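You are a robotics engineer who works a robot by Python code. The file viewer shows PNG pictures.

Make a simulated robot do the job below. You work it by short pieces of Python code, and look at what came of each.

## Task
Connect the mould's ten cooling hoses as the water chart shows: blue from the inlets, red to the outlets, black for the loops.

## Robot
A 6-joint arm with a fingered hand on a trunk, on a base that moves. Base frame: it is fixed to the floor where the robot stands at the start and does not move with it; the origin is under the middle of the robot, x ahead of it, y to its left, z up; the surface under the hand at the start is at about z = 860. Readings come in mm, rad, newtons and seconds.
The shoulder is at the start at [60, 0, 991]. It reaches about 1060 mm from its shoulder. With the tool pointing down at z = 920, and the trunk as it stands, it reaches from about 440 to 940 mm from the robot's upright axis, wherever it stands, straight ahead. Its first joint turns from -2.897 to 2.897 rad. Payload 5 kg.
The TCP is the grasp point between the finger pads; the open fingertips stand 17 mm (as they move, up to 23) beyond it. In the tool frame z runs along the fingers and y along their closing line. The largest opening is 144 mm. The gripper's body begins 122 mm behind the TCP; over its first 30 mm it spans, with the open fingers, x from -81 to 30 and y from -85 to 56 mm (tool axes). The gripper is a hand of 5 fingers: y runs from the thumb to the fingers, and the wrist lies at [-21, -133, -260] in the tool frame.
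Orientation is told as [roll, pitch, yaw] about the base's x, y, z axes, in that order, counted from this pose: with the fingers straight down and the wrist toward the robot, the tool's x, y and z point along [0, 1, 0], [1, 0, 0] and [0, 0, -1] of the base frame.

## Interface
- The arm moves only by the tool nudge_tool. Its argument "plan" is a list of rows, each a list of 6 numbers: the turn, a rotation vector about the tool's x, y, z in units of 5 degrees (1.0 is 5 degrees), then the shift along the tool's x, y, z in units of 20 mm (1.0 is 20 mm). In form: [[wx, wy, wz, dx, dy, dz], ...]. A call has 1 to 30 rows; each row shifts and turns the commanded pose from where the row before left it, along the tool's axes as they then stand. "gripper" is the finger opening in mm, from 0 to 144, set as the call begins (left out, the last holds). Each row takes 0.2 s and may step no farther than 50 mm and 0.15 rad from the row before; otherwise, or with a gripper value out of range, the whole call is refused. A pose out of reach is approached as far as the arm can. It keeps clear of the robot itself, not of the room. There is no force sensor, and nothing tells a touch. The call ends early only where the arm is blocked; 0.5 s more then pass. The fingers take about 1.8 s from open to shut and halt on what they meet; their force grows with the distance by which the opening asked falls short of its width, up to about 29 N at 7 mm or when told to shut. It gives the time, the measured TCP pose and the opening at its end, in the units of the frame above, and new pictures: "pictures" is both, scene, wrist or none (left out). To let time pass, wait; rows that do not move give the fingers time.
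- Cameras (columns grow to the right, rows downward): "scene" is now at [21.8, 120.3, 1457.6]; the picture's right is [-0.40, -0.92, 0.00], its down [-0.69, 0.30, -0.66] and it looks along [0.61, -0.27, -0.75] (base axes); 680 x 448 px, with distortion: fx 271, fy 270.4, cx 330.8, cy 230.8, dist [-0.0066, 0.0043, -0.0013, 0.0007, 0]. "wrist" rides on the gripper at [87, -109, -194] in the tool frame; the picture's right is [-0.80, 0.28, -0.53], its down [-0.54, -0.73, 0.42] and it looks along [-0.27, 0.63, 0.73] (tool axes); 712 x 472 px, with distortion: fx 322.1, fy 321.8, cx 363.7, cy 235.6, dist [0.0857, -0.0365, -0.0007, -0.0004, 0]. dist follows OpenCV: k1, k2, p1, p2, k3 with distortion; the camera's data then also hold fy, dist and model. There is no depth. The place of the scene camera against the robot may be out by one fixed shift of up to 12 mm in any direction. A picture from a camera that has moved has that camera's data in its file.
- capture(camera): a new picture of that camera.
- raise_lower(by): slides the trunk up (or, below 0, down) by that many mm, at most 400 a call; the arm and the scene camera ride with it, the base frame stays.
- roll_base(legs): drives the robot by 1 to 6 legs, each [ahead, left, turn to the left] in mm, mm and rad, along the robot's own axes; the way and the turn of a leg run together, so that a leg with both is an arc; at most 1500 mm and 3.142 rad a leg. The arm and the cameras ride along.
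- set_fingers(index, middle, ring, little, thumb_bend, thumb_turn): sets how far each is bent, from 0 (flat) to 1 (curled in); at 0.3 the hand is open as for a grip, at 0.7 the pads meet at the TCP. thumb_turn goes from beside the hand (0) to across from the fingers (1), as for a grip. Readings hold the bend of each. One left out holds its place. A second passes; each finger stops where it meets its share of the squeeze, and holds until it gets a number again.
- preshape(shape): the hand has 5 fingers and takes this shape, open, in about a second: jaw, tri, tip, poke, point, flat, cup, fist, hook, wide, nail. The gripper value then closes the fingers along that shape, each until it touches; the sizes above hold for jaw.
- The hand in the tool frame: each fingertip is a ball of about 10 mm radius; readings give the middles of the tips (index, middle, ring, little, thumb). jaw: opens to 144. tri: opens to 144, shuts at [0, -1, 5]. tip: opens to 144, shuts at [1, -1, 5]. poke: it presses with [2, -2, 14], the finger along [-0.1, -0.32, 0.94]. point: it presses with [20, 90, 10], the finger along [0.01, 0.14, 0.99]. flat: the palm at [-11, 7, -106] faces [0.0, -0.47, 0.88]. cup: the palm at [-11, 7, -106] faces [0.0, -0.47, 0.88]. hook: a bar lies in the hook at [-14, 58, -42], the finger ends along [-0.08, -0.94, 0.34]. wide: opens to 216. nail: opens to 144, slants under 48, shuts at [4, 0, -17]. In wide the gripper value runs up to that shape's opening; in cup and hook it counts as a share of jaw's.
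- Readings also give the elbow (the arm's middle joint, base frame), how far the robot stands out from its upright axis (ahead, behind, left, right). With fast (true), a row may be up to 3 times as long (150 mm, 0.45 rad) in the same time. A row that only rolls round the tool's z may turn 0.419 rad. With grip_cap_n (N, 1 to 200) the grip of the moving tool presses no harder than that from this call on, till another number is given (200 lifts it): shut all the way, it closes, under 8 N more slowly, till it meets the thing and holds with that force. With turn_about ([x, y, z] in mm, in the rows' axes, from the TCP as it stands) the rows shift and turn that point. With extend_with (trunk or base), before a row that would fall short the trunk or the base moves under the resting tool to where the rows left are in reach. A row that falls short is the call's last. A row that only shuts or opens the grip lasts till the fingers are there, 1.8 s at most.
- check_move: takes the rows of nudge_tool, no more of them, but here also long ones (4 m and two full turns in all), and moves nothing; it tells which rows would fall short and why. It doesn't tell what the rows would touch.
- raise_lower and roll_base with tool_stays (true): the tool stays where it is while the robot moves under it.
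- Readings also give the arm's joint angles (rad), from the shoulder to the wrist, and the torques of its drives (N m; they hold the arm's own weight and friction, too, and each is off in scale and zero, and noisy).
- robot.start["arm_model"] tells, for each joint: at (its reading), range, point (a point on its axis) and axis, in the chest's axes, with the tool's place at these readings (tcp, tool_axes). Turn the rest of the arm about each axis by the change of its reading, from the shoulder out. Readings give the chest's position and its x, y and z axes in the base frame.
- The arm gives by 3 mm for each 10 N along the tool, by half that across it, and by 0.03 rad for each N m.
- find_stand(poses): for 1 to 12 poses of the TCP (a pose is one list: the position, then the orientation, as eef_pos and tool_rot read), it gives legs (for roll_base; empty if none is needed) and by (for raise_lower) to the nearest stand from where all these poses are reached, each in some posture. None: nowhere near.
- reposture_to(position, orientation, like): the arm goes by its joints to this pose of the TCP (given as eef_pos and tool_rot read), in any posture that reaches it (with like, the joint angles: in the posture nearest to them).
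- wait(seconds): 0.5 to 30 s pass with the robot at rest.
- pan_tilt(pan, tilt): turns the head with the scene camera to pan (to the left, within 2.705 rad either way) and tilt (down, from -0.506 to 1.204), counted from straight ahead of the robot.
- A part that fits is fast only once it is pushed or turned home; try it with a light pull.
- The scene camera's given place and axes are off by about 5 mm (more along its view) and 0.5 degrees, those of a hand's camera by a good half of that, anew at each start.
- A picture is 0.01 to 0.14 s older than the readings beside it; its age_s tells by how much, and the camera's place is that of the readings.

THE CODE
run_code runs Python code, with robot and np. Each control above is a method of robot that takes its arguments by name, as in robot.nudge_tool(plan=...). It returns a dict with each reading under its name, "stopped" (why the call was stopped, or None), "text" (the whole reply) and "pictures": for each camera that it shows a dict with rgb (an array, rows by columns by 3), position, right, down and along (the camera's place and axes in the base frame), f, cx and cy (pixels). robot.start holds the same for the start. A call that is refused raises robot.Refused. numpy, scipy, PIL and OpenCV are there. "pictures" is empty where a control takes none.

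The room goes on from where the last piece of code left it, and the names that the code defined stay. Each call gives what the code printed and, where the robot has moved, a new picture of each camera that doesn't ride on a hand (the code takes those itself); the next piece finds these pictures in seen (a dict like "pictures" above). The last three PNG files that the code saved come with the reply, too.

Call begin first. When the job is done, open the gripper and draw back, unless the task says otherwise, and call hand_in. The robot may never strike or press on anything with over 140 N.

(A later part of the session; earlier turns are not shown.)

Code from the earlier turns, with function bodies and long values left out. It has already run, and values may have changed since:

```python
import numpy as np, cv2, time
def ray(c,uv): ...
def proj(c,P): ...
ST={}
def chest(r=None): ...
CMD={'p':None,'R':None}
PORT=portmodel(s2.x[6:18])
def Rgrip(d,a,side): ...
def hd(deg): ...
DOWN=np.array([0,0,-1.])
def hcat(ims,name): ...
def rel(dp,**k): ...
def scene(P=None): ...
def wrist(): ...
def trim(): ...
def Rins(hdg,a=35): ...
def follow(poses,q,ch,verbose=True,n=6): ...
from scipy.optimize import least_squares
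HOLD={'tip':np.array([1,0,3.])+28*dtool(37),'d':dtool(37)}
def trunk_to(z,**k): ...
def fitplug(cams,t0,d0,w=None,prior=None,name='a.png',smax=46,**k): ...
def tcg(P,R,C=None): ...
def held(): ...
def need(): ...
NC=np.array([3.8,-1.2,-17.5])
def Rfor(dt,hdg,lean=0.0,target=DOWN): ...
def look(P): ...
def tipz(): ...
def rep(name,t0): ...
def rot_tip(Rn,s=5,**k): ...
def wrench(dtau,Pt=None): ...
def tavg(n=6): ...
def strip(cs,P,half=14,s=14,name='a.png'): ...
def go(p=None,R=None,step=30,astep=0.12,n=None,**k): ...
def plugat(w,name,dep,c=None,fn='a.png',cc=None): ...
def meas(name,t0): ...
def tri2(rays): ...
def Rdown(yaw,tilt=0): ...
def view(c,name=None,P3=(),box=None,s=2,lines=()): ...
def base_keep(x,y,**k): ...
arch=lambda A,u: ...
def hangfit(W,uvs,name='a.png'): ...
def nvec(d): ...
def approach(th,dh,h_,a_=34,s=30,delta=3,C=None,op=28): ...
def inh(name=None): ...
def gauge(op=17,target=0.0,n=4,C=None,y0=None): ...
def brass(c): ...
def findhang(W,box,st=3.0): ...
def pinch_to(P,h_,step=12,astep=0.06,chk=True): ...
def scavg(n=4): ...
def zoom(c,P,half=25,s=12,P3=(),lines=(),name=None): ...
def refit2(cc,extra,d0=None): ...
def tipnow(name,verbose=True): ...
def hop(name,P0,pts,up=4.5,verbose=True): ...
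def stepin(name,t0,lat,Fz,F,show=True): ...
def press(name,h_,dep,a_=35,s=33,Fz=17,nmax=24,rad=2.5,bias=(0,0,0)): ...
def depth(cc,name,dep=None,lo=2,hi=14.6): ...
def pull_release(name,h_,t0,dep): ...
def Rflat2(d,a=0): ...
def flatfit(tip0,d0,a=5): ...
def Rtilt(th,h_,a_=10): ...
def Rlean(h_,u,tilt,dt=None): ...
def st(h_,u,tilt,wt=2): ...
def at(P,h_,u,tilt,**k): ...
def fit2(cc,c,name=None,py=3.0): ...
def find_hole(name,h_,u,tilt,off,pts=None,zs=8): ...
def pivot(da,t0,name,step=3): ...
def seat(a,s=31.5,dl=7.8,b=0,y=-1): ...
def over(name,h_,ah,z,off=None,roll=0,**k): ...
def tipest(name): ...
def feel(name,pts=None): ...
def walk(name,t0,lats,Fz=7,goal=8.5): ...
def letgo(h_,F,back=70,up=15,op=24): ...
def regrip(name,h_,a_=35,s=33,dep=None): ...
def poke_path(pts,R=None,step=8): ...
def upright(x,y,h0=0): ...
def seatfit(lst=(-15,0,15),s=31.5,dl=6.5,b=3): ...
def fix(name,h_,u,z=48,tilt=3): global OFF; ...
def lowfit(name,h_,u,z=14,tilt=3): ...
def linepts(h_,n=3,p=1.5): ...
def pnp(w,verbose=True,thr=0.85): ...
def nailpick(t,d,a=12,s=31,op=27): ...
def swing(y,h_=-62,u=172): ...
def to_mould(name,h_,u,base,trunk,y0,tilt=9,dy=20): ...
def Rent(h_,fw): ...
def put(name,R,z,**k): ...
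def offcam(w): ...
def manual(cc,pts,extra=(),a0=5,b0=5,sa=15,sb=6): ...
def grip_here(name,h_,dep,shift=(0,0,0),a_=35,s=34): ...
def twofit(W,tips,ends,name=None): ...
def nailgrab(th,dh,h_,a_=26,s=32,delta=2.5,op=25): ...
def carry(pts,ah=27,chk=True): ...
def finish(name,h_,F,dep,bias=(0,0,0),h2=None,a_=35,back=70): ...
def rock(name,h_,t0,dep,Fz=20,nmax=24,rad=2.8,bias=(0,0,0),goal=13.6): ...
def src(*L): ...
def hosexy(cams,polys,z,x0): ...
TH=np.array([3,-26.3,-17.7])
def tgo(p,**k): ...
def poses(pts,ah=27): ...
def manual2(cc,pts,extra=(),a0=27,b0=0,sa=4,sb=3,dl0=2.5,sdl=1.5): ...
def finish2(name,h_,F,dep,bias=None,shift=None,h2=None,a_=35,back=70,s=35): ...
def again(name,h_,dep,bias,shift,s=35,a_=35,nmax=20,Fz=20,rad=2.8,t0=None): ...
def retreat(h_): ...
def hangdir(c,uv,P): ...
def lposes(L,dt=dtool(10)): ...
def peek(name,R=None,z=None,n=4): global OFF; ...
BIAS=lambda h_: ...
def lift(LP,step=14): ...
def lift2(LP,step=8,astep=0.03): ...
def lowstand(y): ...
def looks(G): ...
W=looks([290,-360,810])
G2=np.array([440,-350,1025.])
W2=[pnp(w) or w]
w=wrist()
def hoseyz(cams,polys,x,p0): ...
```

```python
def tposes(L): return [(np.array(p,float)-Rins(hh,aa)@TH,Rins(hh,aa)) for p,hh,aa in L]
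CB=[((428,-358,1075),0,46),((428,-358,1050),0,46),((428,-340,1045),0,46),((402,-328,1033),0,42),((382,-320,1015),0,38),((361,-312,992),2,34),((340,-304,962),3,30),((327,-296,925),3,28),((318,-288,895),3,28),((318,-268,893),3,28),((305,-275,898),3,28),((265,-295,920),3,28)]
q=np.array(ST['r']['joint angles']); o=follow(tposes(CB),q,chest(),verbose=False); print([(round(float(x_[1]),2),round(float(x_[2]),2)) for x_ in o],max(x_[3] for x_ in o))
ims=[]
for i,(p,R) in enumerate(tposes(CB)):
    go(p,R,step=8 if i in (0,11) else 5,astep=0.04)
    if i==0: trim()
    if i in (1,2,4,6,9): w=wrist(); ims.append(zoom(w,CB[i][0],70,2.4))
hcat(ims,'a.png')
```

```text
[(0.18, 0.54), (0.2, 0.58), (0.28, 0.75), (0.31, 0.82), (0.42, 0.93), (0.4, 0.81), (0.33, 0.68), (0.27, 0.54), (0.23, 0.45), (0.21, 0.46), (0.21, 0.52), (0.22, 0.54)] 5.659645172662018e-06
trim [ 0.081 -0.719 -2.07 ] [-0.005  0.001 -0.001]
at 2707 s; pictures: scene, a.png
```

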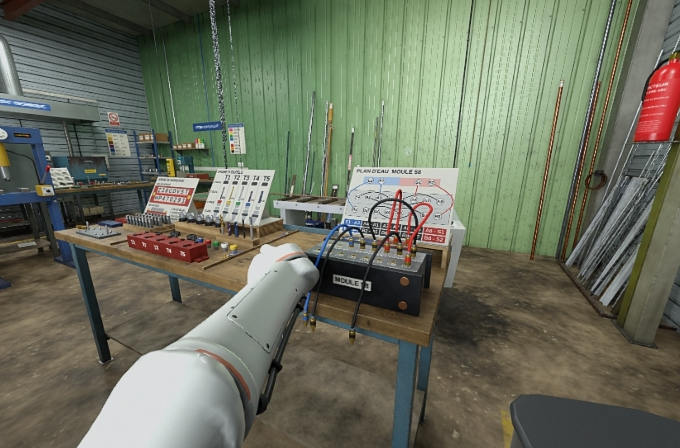

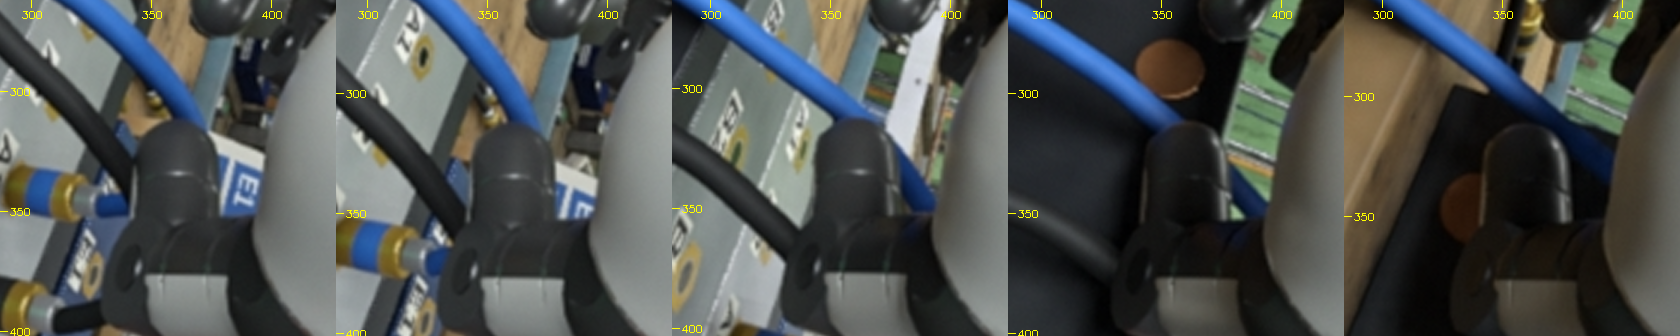

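```python
base_keep(-295,-570,tool_stays=True); trunk_to(630,tool_stays=True)
W=looks([292,-320,815])
t,s_=findhang(W,(280,310,-318,-270,770,810)); print(t,s_)
tb,db=fitplug(W,t,DOWN,prior=lambda t,d:(d-DOWN)/0.1,name='b.png')
t,s_=findhang(W,(280,310,-350,-325,765,790)); print(t,s_)
```

```text
[ 293.5 -297.   788. ] [2.841 2.602]
fit tip [ 295.745 -295.884  787.472] d [ 0.013  0.011 -1.   ] rms 0.96 sd [0.268 0.144 0.116 0.009 0.013]
[ 286. -326.  783.] [0.853 2.925]
at 2718 s; pictures: scene, a.png, b.png
```

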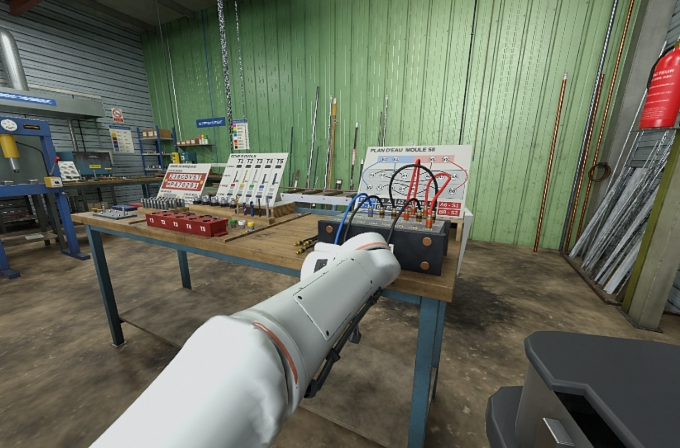

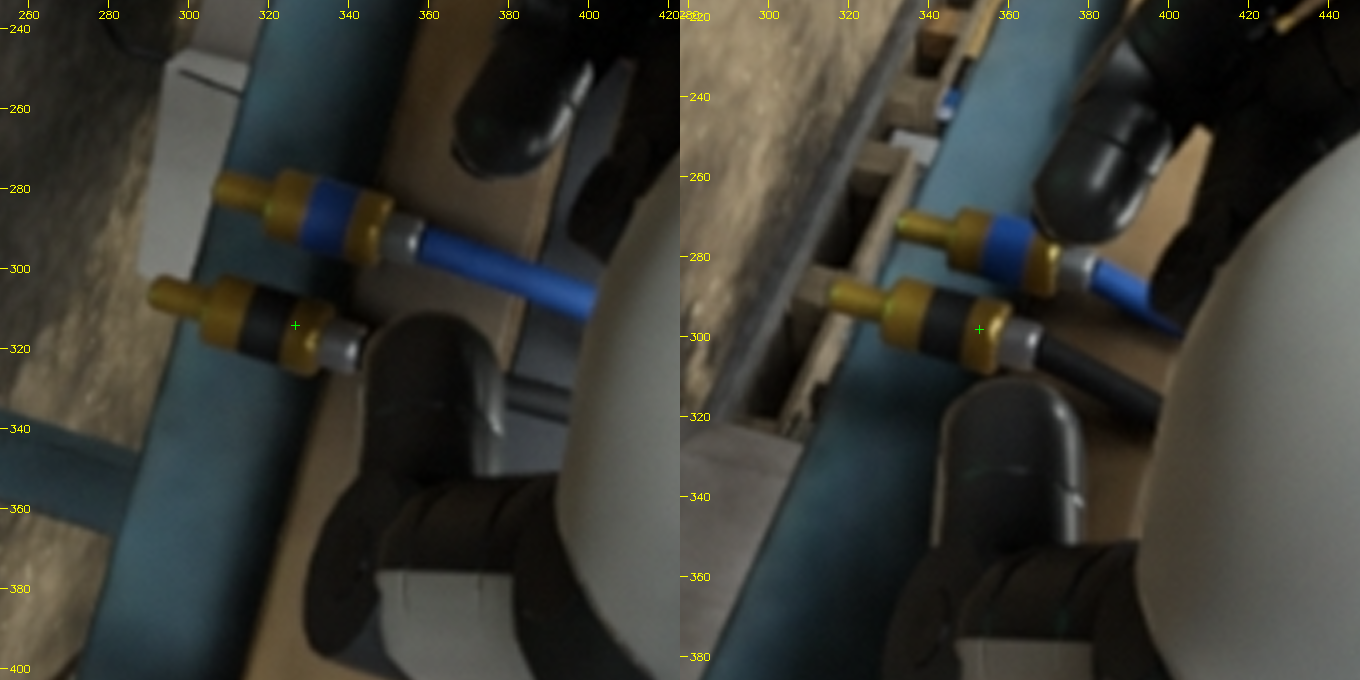

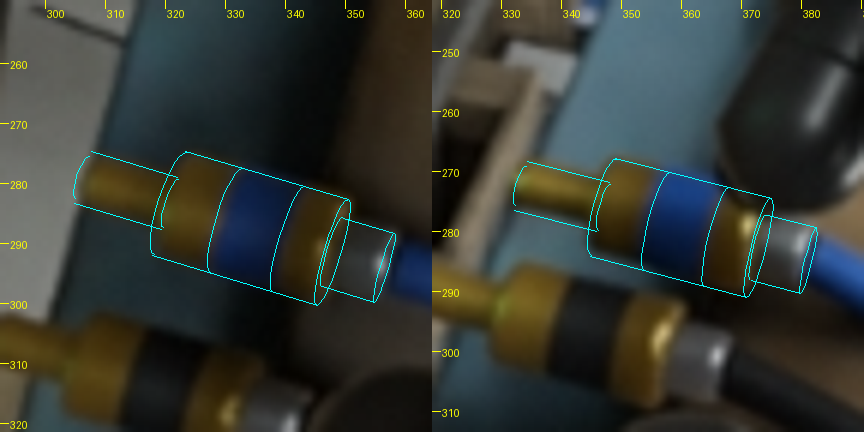

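```python
print(tri2([(W[0]['position'],ray(W[0],(290,306))),(W[1]['position'],ray(W[1],(315,289)))]))
G2=np.array([312,-315,895.])
go(tcg(G2-hd(0)*65+[0,-35,15],Rins(0,28),NC),Rins(0,28),step=12,astep=0.05); W2=[wrist()]
go(tcg(G2-hd(-35)*85+[0,-25,20],Rins(-35,30),NC),Rins(-35,30),step=12,astep=0.05); W2.append(wrist())
hcat([zoom(w,G2,90,4,[G2]) for w in W2],'a.png')
```

```text
(array([ 290.625, -321.903,  780.588]), [np.float64(0.8283511775999587), np.float64(0.8283511775999665)])
at 2723 s; pictures: scene, a.png
```

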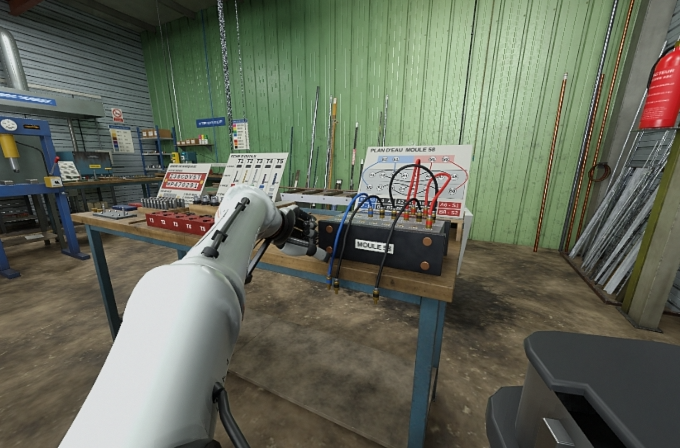

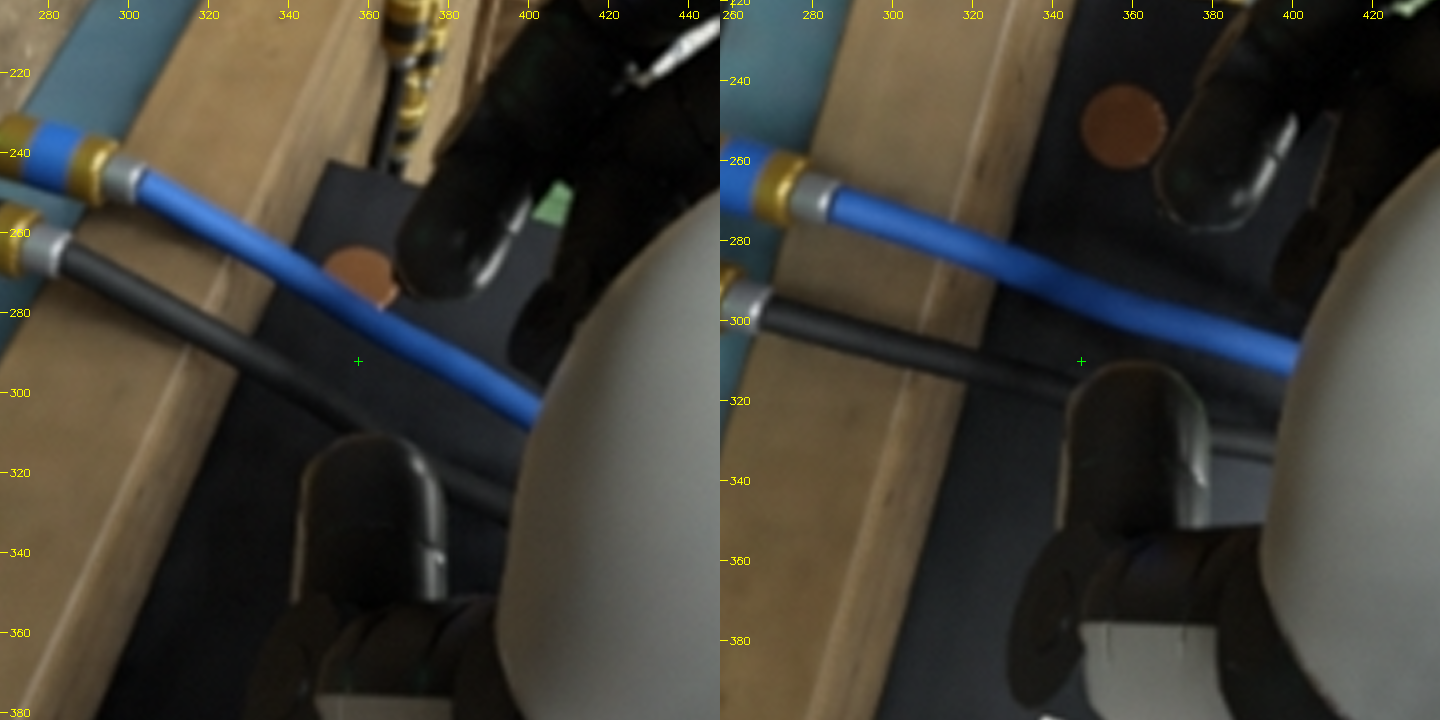

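```python
PB=[[(303,248),(345,273),(402,305)],[(286,272),(330,286),(360,297),(401,309)]]; PKk=[[(285,266),(330,291),(360,308),(394,327)],[(269,298),(320,311),(345,318),(395,331)]]
for z in (870,900,920): print(z,hosexy(W2,PB,z,[310,-300]).round(1),hosexy(W2,PKk,z,[310,-322]).round(1))
pb=hosexy(W2,PB,900,[310,-300]); pk=hosexy(W2,PKk,900,[310,-322]); m=(pb+pk)/2; print(m)
IX=np.array(ST['r']['fingertips'][0]); R=Rins(-8,28)
def igo(p,**k): go(np.array(p,float)-R@IX,R,**{'step':5,**k})
assert 305<m[0]<325 and abs(pb[1]-pk[1])>21
igo([m[0]-35,m[1],918],step=10,astep=0.05); trim()
igo([pk[0]+5,m[1],898]); w=wrist(); i0=zoom(w,[m[0],m[1],900],70,3)
igo([pk[0]+9,m[1]-15,893]); igo([pk[0]+9,m[1]-62,891]); w=wrist(); i1=zoom(w,[m[0],m[1]-62,900],70,3)
igo([pk[0]-5,m[1]-55,898]); igo([pk[0]-50,m[1]-40,920],step=10); hcat([i0,i1],'b.png')
W=looks([292,-315,815])
```

```text
870 [ 310.1 -298.5] [ 310.9 -322.3]
900 [ 318.5 -301.4] [ 322.3 -323.7]
920 [ 325.4 -302.4] [ 330.2 -324.3]
[ 320.393 -312.551]
trim [ 0.385 -0.336 -0.63 ] [0.003 0.004 0.003]
at 2741 s; pictures: scene, b.png, a.png
```

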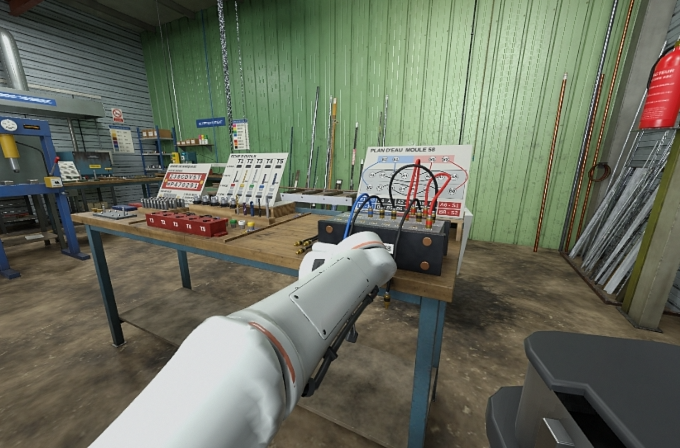

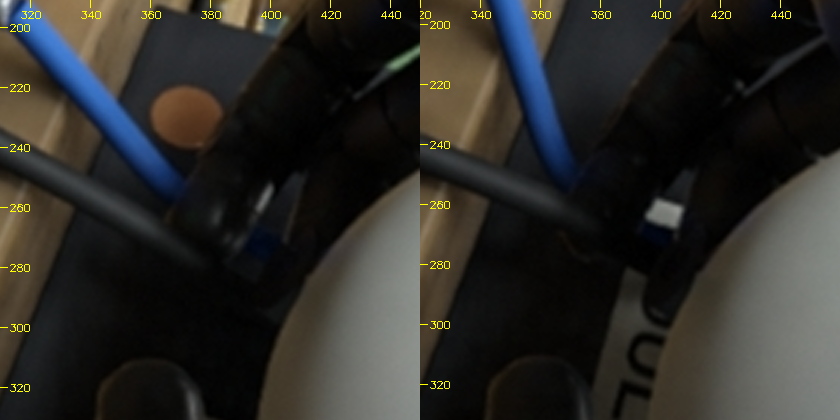

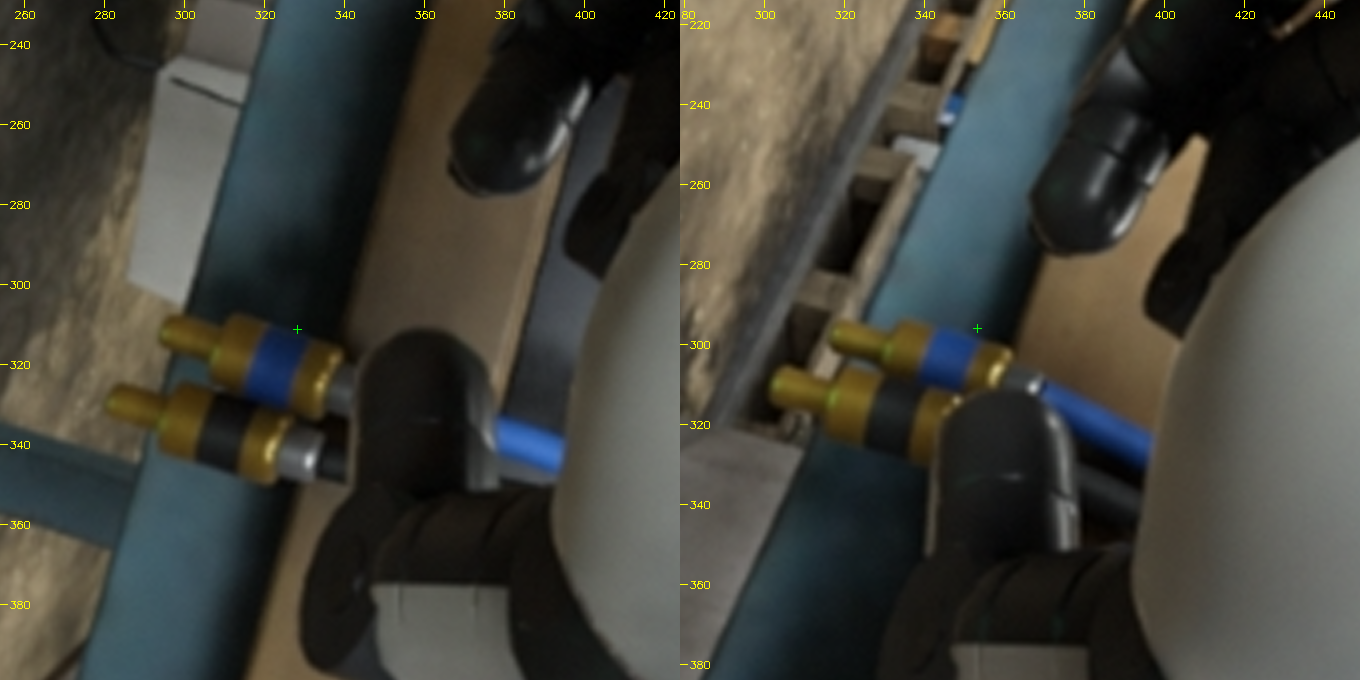

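```python
tb,db=twofit(W,[(294,311.5),(316,297)],[(343,325.5),(369,310.5)],name='a.png')
tk,dk=twofit(W,[(280,329),(301,310)],[(333,344),(357,323)],name='b.png')
print(tb,db,tk,dk)
```

```text
fit tip [ 296.275 -324.634  784.521] d [ 0.015  0.007 -1.   ] rms 1.19 sd [0.238 0.113 0.112 0.008 0.013]
len 47.8 pinch [ 295.8 -324.8  815.5]
fit tip [ 292.942 -340.414  778.046] d [-0.04  -0.008 -0.999] rms 1.09 sd [0.267 0.105 0.117 0.007 0.013]
len 49.7 pinch [ 294.2 -340.2  809. ]
[ 296.275 -324.634  784.521] [ 0.015  0.007 -1.   ] [ 292.942 -340.414  778.046] [-0.04  -0.008 -0.999]
at 2741 s; pictures: a.png, b.png
```

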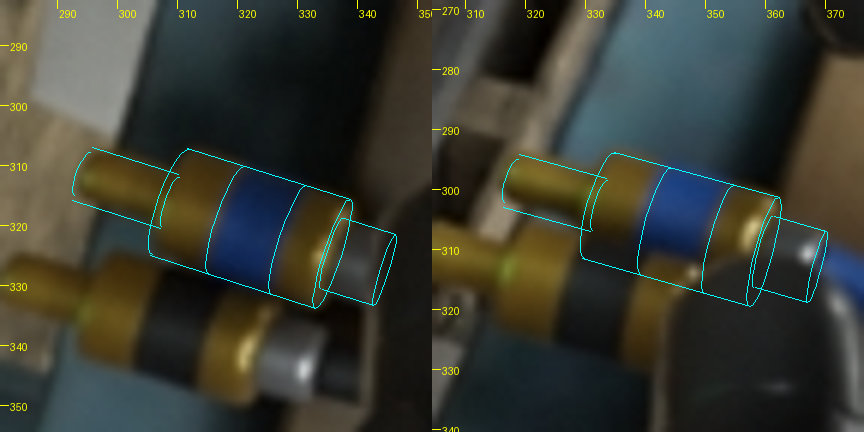

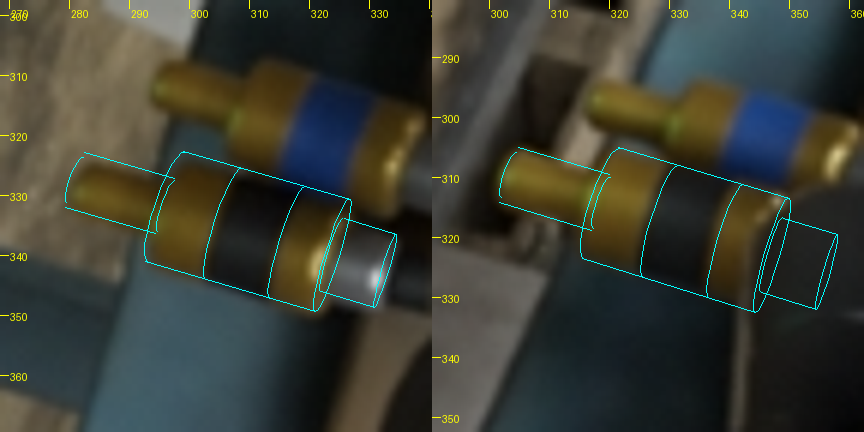

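```python
R=Rins(2,26); go(gripper=25); TH=np.array(ST['r']['fingertips'][4]); print(TH)
tgo([262,-332,825],step=12,astep=0.05); trim(); ims=[]
for p in [(278,-332,818),(286,-332,816.5),(293,-332,816)]:
    tgo(p,step=3); w=wrist(); ims.append(zoom(w,[295,-325,808],45,4.5))
hcat(ims,'a.png'); print(ST['e'])
```

```text
[  2.9 -23.2 -18.6]
trim [ 0.726 -1.158 -0.081] [-0.004 -0.001 -0.003]
[-7.068  0.986 -4.653]
at 2748 s; pictures: scene, a.png
```

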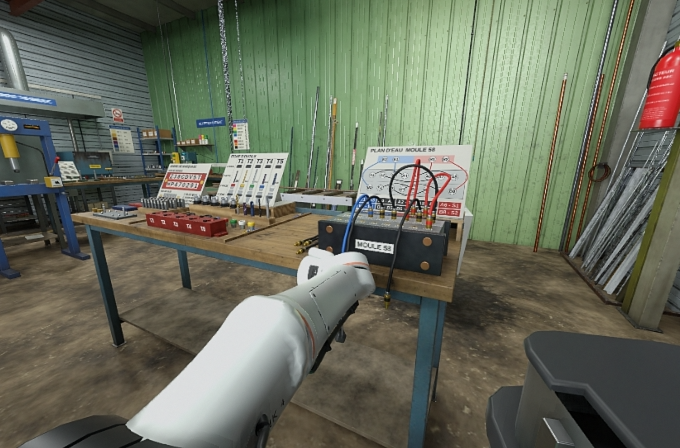

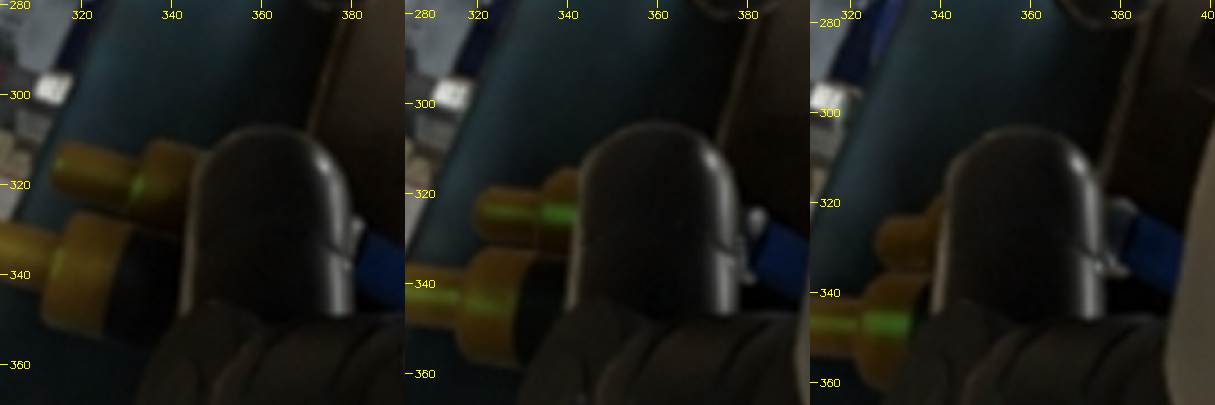

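```python
tgo([278,-332,818],step=5); tgo([250,-335,828],step=10); go(gripper=30); TH=np.array(ST['r']['fingertips'][4])
W=looks([292,-330,815]); c=scavg(3); zoom(c,[380,-340,930],55,8,name='b.png')
```

```text
at 2758 s; pictures: scene, a.png, b.png
```

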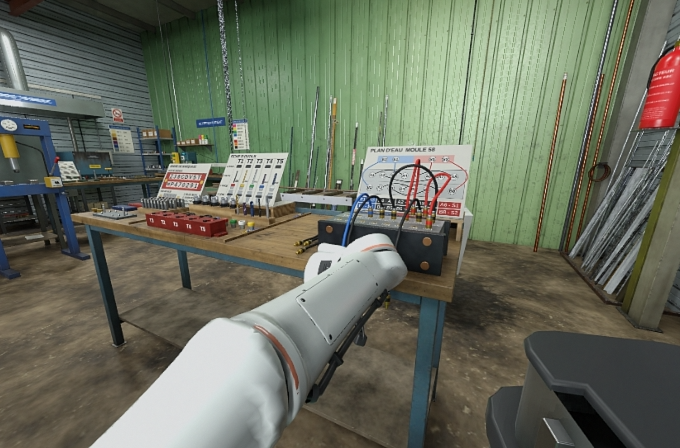

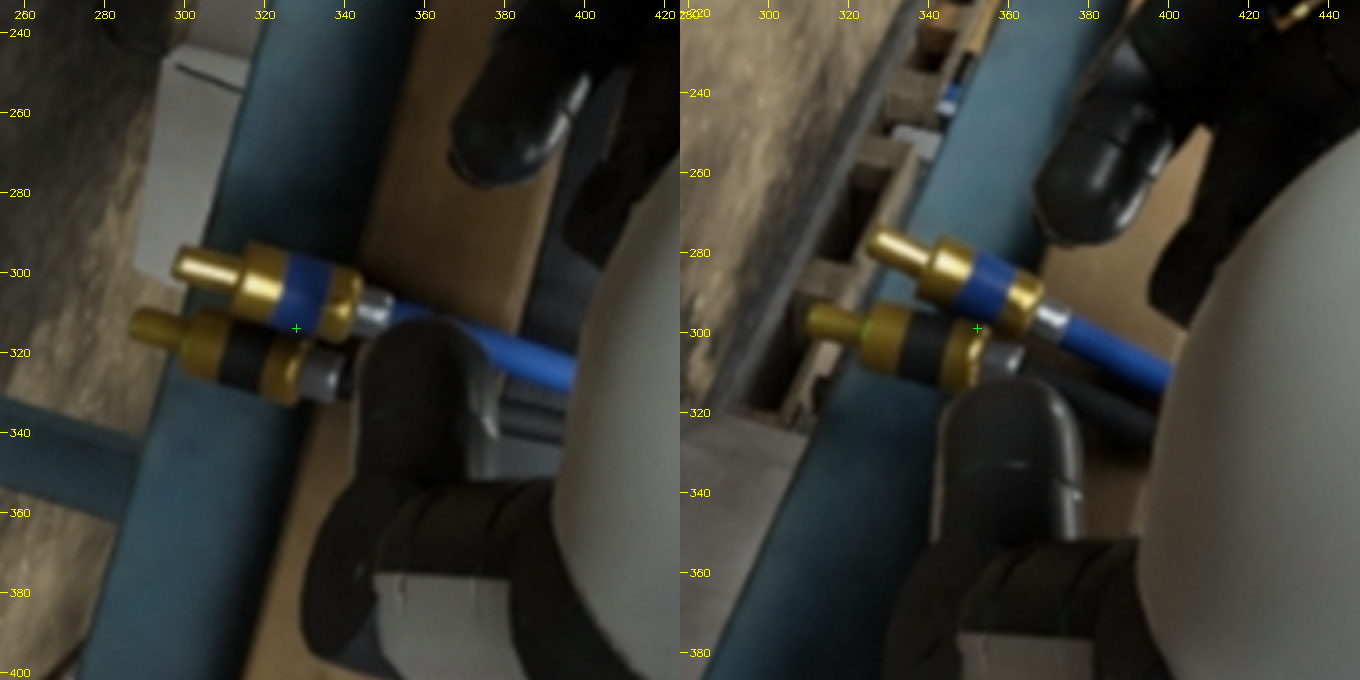

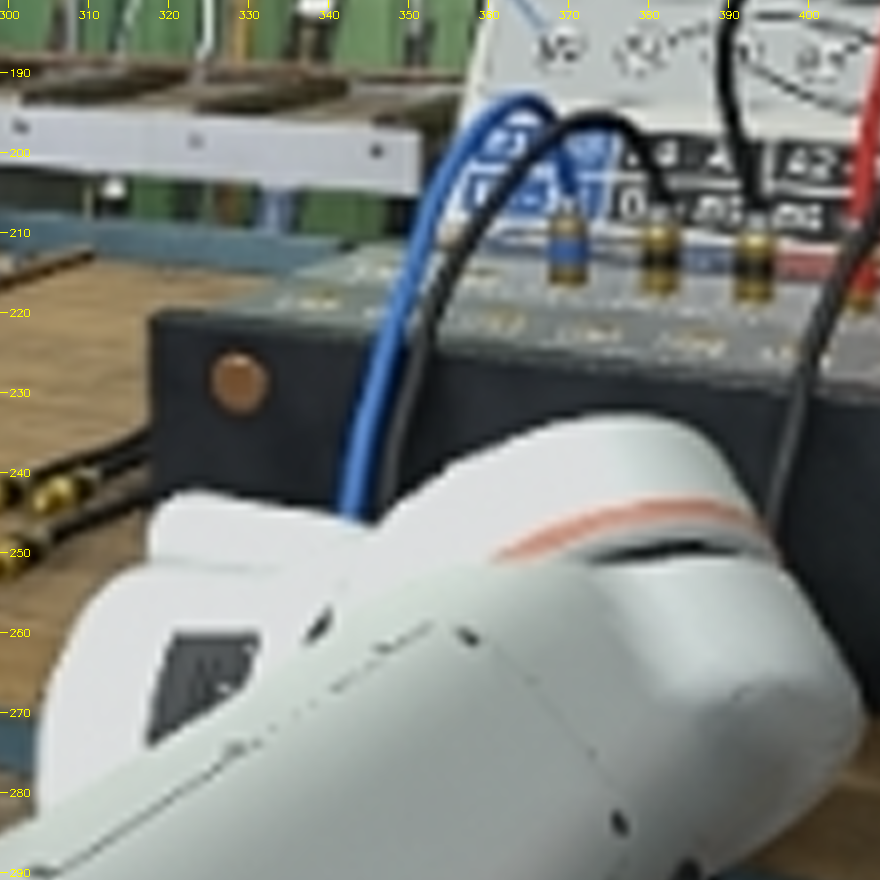

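```python
go(tcg([235,-350,950],Rins(0,30),NC),Rins(0,30),step=15); go(tcg([280,-335,1060],Rins(0,38),NC),Rins(0,38),step=15,astep=0.05)
trunk_to(720,tool_stays=True); base_keep(-220,-605,tool_stays=True)
G2=np.array([440,-350,1025.])
go(tcg(G2-hd(-5)*60+[0,-30,65],Rins(-5,48),NC),Rins(-5,48),step=12,astep=0.05); w=wrist(); cc=pnp(w) or w
LB=[[360,-334.3,994.2],[380,-336.2,1019.2],[400,-338.3,1037],[420,-340.5,1047],[440,-342.2,1048.4]]; LK=[[360,-342.2,982.7],[380,-347.9,1010.1],[400,-353.2,1026.1],[420,-358.2,1037.6],[440,-363.5,1040.8]]
zoom(cc,G2,100,3.6,LB+LK,name='a.png')
```

```text
pnp 5 B1 B3 B4 B5 B6 shift [ 0.829 -1.016 -0.564] rot [ 0.498 -0.003 -0.814] rms 0.03
at 2769 s; pictures: scene, a.png
```

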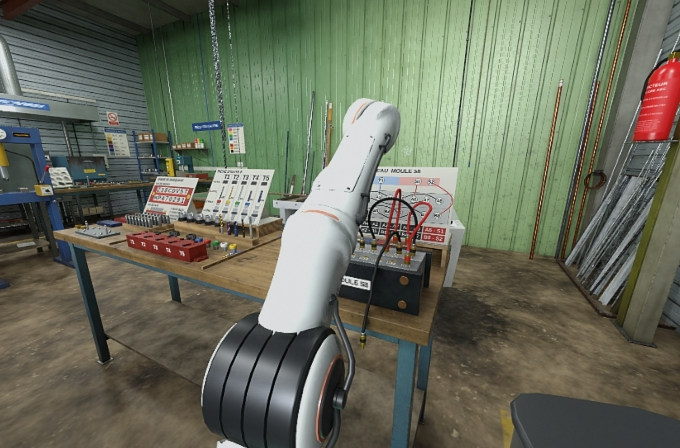

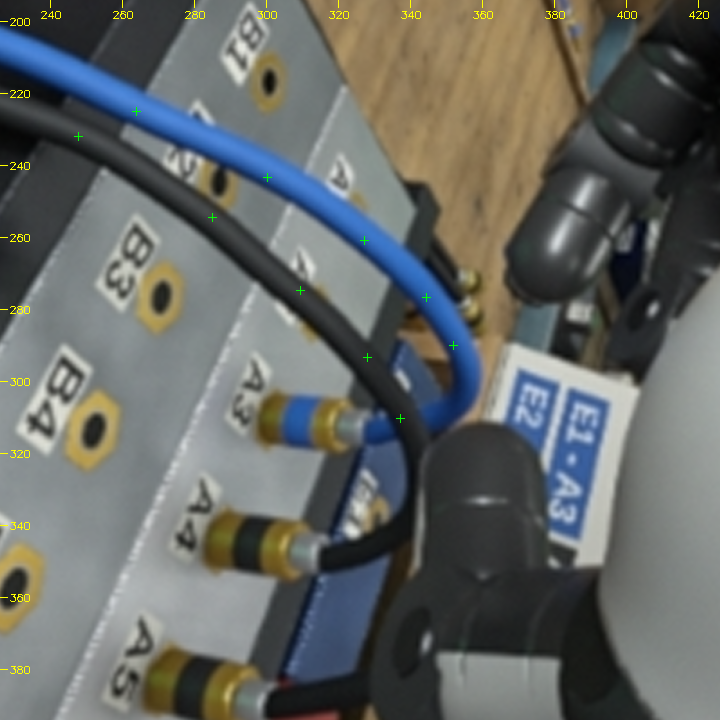

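```python
CB=[((428,-358,1075),0,46),((428,-358,1050),0,46),((428,-340,1045),0,46),((402,-328,1033),0,42),((382,-320,1015),0,38),((361,-312,992),2,34),((340,-304,962),3,30),((327,-296,925),3,28),((318,-288,895),3,28),((317,-255,892),3,28),((316,-312,892),2,27)]
ims=[]
for i,(p,R) in enumerate(tposes(CB)):
    go(p,R,step=8 if i in (0,) else 5,astep=0.04)
    if i==0: trim()
    if i in (4,9,10): w=wrist(); ims.append(zoom(w,np.array(CB[i][0])+[0,0,-30],100,2.4))
hcat(ims,'a.png')
```

```text
trim [-0.169  0.398  1.568] [-0.003 -0.003  0.   ]
at 2792 s; pictures: scene, a.png
```

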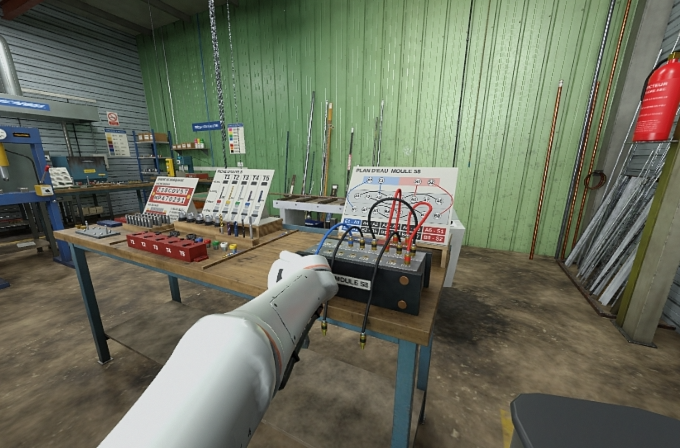

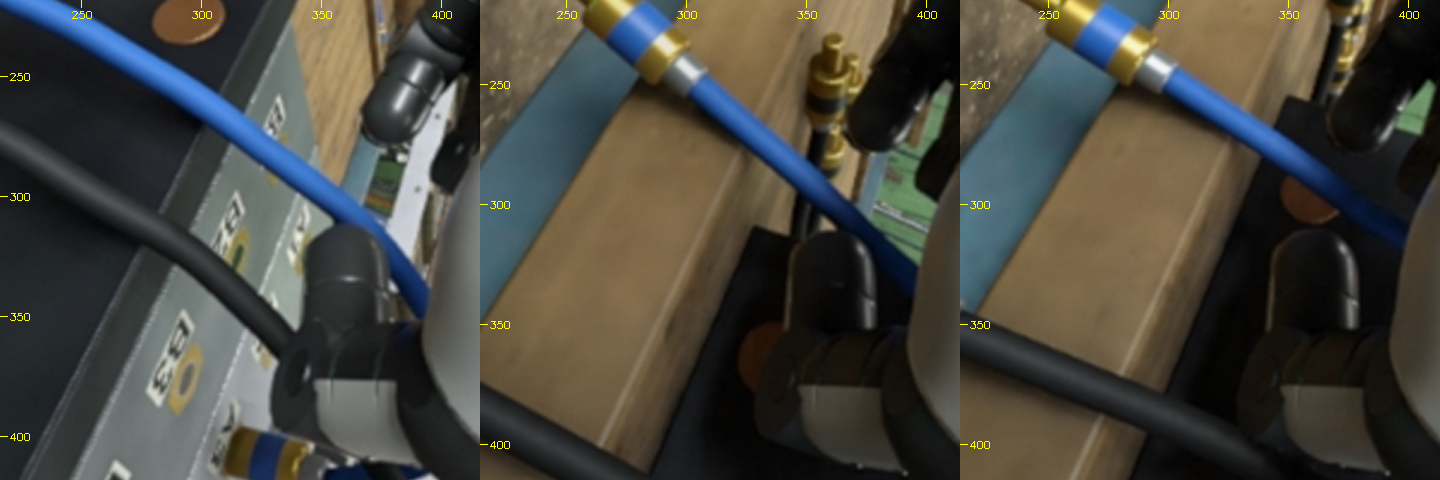

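```python
R=CMD['R']; tgo([300,-322,900],step=5); tgo([255,-335,925],step=10)
base_keep(-295,-560,tool_stays=True); trunk_to(630,tool_stays=True)
W=looks([292,-295,815])
t,s_=findhang(W,(280,310,-305,-255,770,810)); print(t,s_)
tb,db=fitplug(W,t,DOWN,prior=lambda t,d:(d-DOWN)/0.1,name='b.png')
t,s_=findhang(W,(280,310,-370,-312,765,790)); print(t,s_)
```

```text
[ 288.5 -277.   793.5] [1.423 1.167]
fit tip [ 282.615 -274.422  793.915] d [-0.264  0.117 -0.957] rms 1.14 sd [0.235 0.102 0.099 0.007 0.012]
[ 292. -334.  777.] [3.435 3.088]
at 2807 s; pictures: scene, a.png, b.png
```

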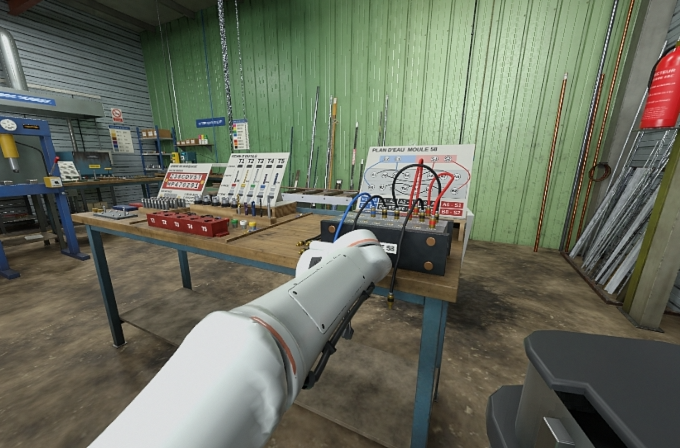

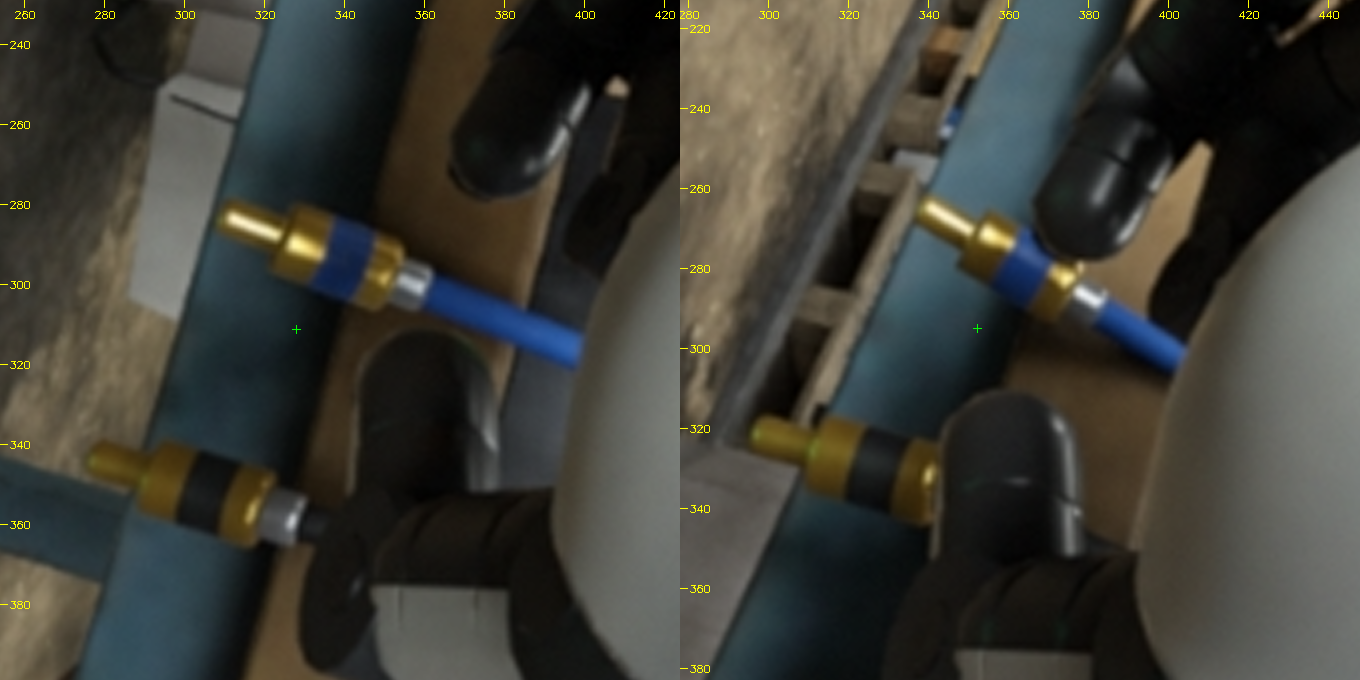

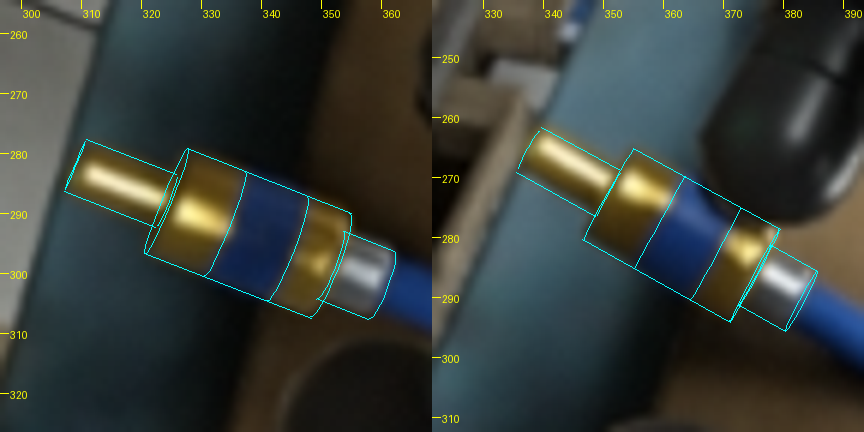

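```python
Rg=Rgrip(db,np.radians(19),hd(2)); q=np.array(ST['r']['joint angles']); follow([(tcg(tb-30*db-hd(2)*35,Rg,NC),Rg),(tcg(tb-30*db,Rg,NC),Rg)],q,chest())
im=nailgrab(tb,db,2,a_=19,s=30); print(ST['e'],held(),ST['r']['joint angles'])
```

```text
[ 272. -277.  816.] [ 1.67 -0.17  1.9   0.96  0.76 -2.61] sv 0.37 lim 0.39 err 0.000 elbow [-331. -507.  985.] wr [  74. -437.  961.]
[ 307. -275.  816.] [ 1.68 -0.07  1.8   0.96  0.78 -2.62] sv 0.37 lim 0.38 err 0.000 elbow [-297. -501.  986.] wr [ 109. -436.  961.]
trim [ 2.558 -2.036 -0.651] [-0.004  0.003 -0.003]
before: delta 2.6 y -0.9 tips [  3.4  22.9 -16.1   2.8 -23.5 -18.1]
in hand: tip [30.777  1.26  -3.037] a 21.0 b 2.8 s 30.5 off [-1.415  0.968  3.547] lean [13.3 -9.5]
[-0.367  0.27  -0.946] 28.8 [1.681, -0.084, 0.0, 1.808, 0.955, 0.778, -2.618]
at 2814 s; pictures: scene, a.png
```

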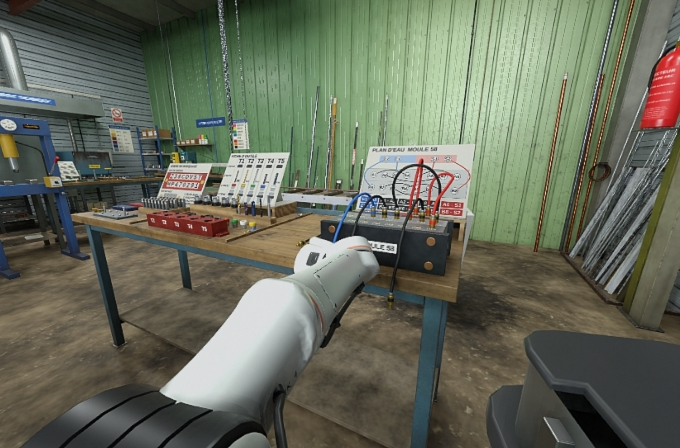

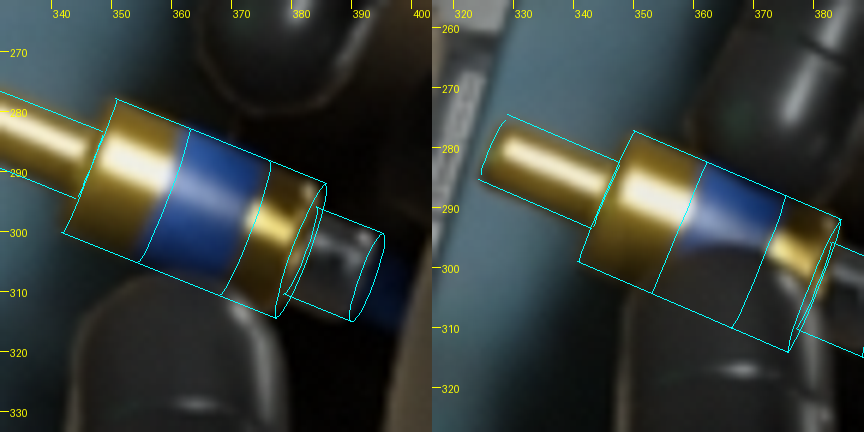

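```python
rel([-12,0,8],step=6)
im=carry([([275,-277,900],-3),([282,-275,970],-15),([310,-272,1030],-30)],ah=21)
trunk_to(740,tool_stays=True); need()
im=carry([([365,-262,1050],-42)],ah=21); base_keep(-140,-520,tool_stays=True); need()
im=carry([([430,-238,1062],-56)],ah=21); c=scene(np.array([480,-320,1040.])); c=scavg(2); print(ST['r']['joint angles'])
hcat([im,zoom(c,[480,-320,1050],72,4)],'a.png')
```

```text
in hand: tip [32.208 -2.405 -9.367] a 36.6 b -2.1 s 27.7 off [ 6.197 -0.174 -8.358] lean [-12.3   9.5]
in hand: tip [30.394  2.599 -2.325] a 23.8 b 5.7 s 30.7 off [-1.348  0.773  2.871] lean [-5.7 -2.5]
in hand: tip [30.798  2.158 -3.385] a 20.4 b 6.5 s 30.4 off [-1.324 -0.071  3.585] lean [-5.1 -4.1]
[1.086, 0.115, 0.0, 1.339, -1.555, 1.309, -0.422]
at 2830 s; pictures: scene, a.png
```

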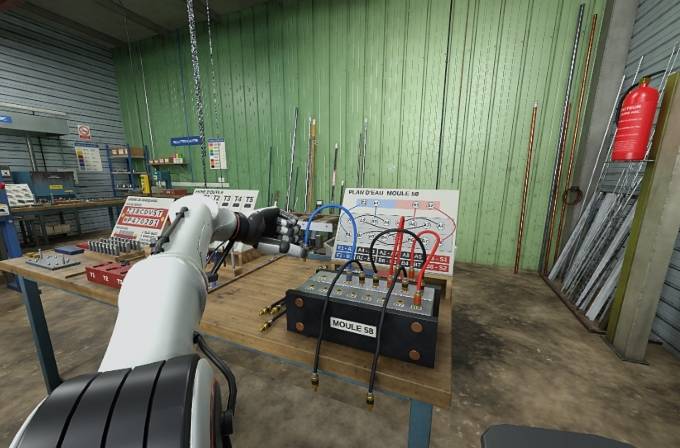

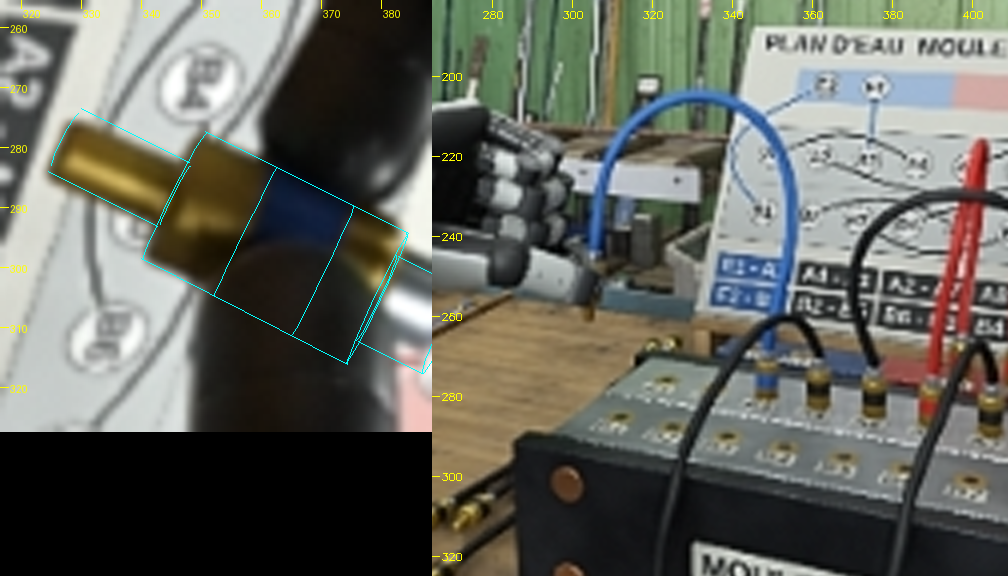

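```python
base_keep(-55,-480,tool_stays=True); need(); trunk_to(775,tool_stays=True); need(); print(ST['r']['robot x, y, heading'])
name='E1'; h_=-80
pts=[([500,-228,1062],-68),([570,-268,1055],-78),([588,-325,1035],-80)]
follow(poses(pts,21),np.array(ST['r']['joint angles']),chest())
im=carry(pts,ah=21); im.save('b.png')
seat(21,30.5,3.6,5,-0.8); c=scene(PORT[name]+[0,0,20]); put(name,Rfor(HOLD['d'],h_),16); trim(); cc,c=peek(name)
```

```text
[-54.9, -480.3, 1.834]
[ 508. -244. 1059.] [ 1.08  0.16  1.37 -1.71  1.54 -0.35] sv 0.49 lim 0.90 err 0.000 elbow [  -1. -357. 1118.] wr [ 296.  -76. 1172.]
[ 575. -285. 1052.] [ 1.21  0.39  1.08 -1.73  1.62 -0.43] sv 0.40 lim 1.04 err 0.000 elbow [  69. -321. 1086.] wr [ 396.  -83. 1165.]
[ 592. -342. 1032.] [ 1.3   0.36  1.18 -1.7   1.51 -0.34] sv 0.41 lim 1.06 err 0.000 elbow [  68. -341. 1093.] wr [ 420. -134. 1145.]
in hand: tip [30.594  1.729 -2.874] a 20.8 b 5.3 s 30.4 off [-1.483  0.142  3.859] lean [-5.1 -0.8]
trim [ 0.837 -0.634 -0.806] [ 0.002 -0.     0.004]
pnp: too few ['A1', 'A2']
tip-port [ 1.   0.5 15.2] lean [ 0.1 -0.2] px [327.  279.3] [345.6 288.1] scene col [np.float64(336.4), np.float64(336.6)] port col 336.4
at 2842 s; pictures: scene, b.png, a.png
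```

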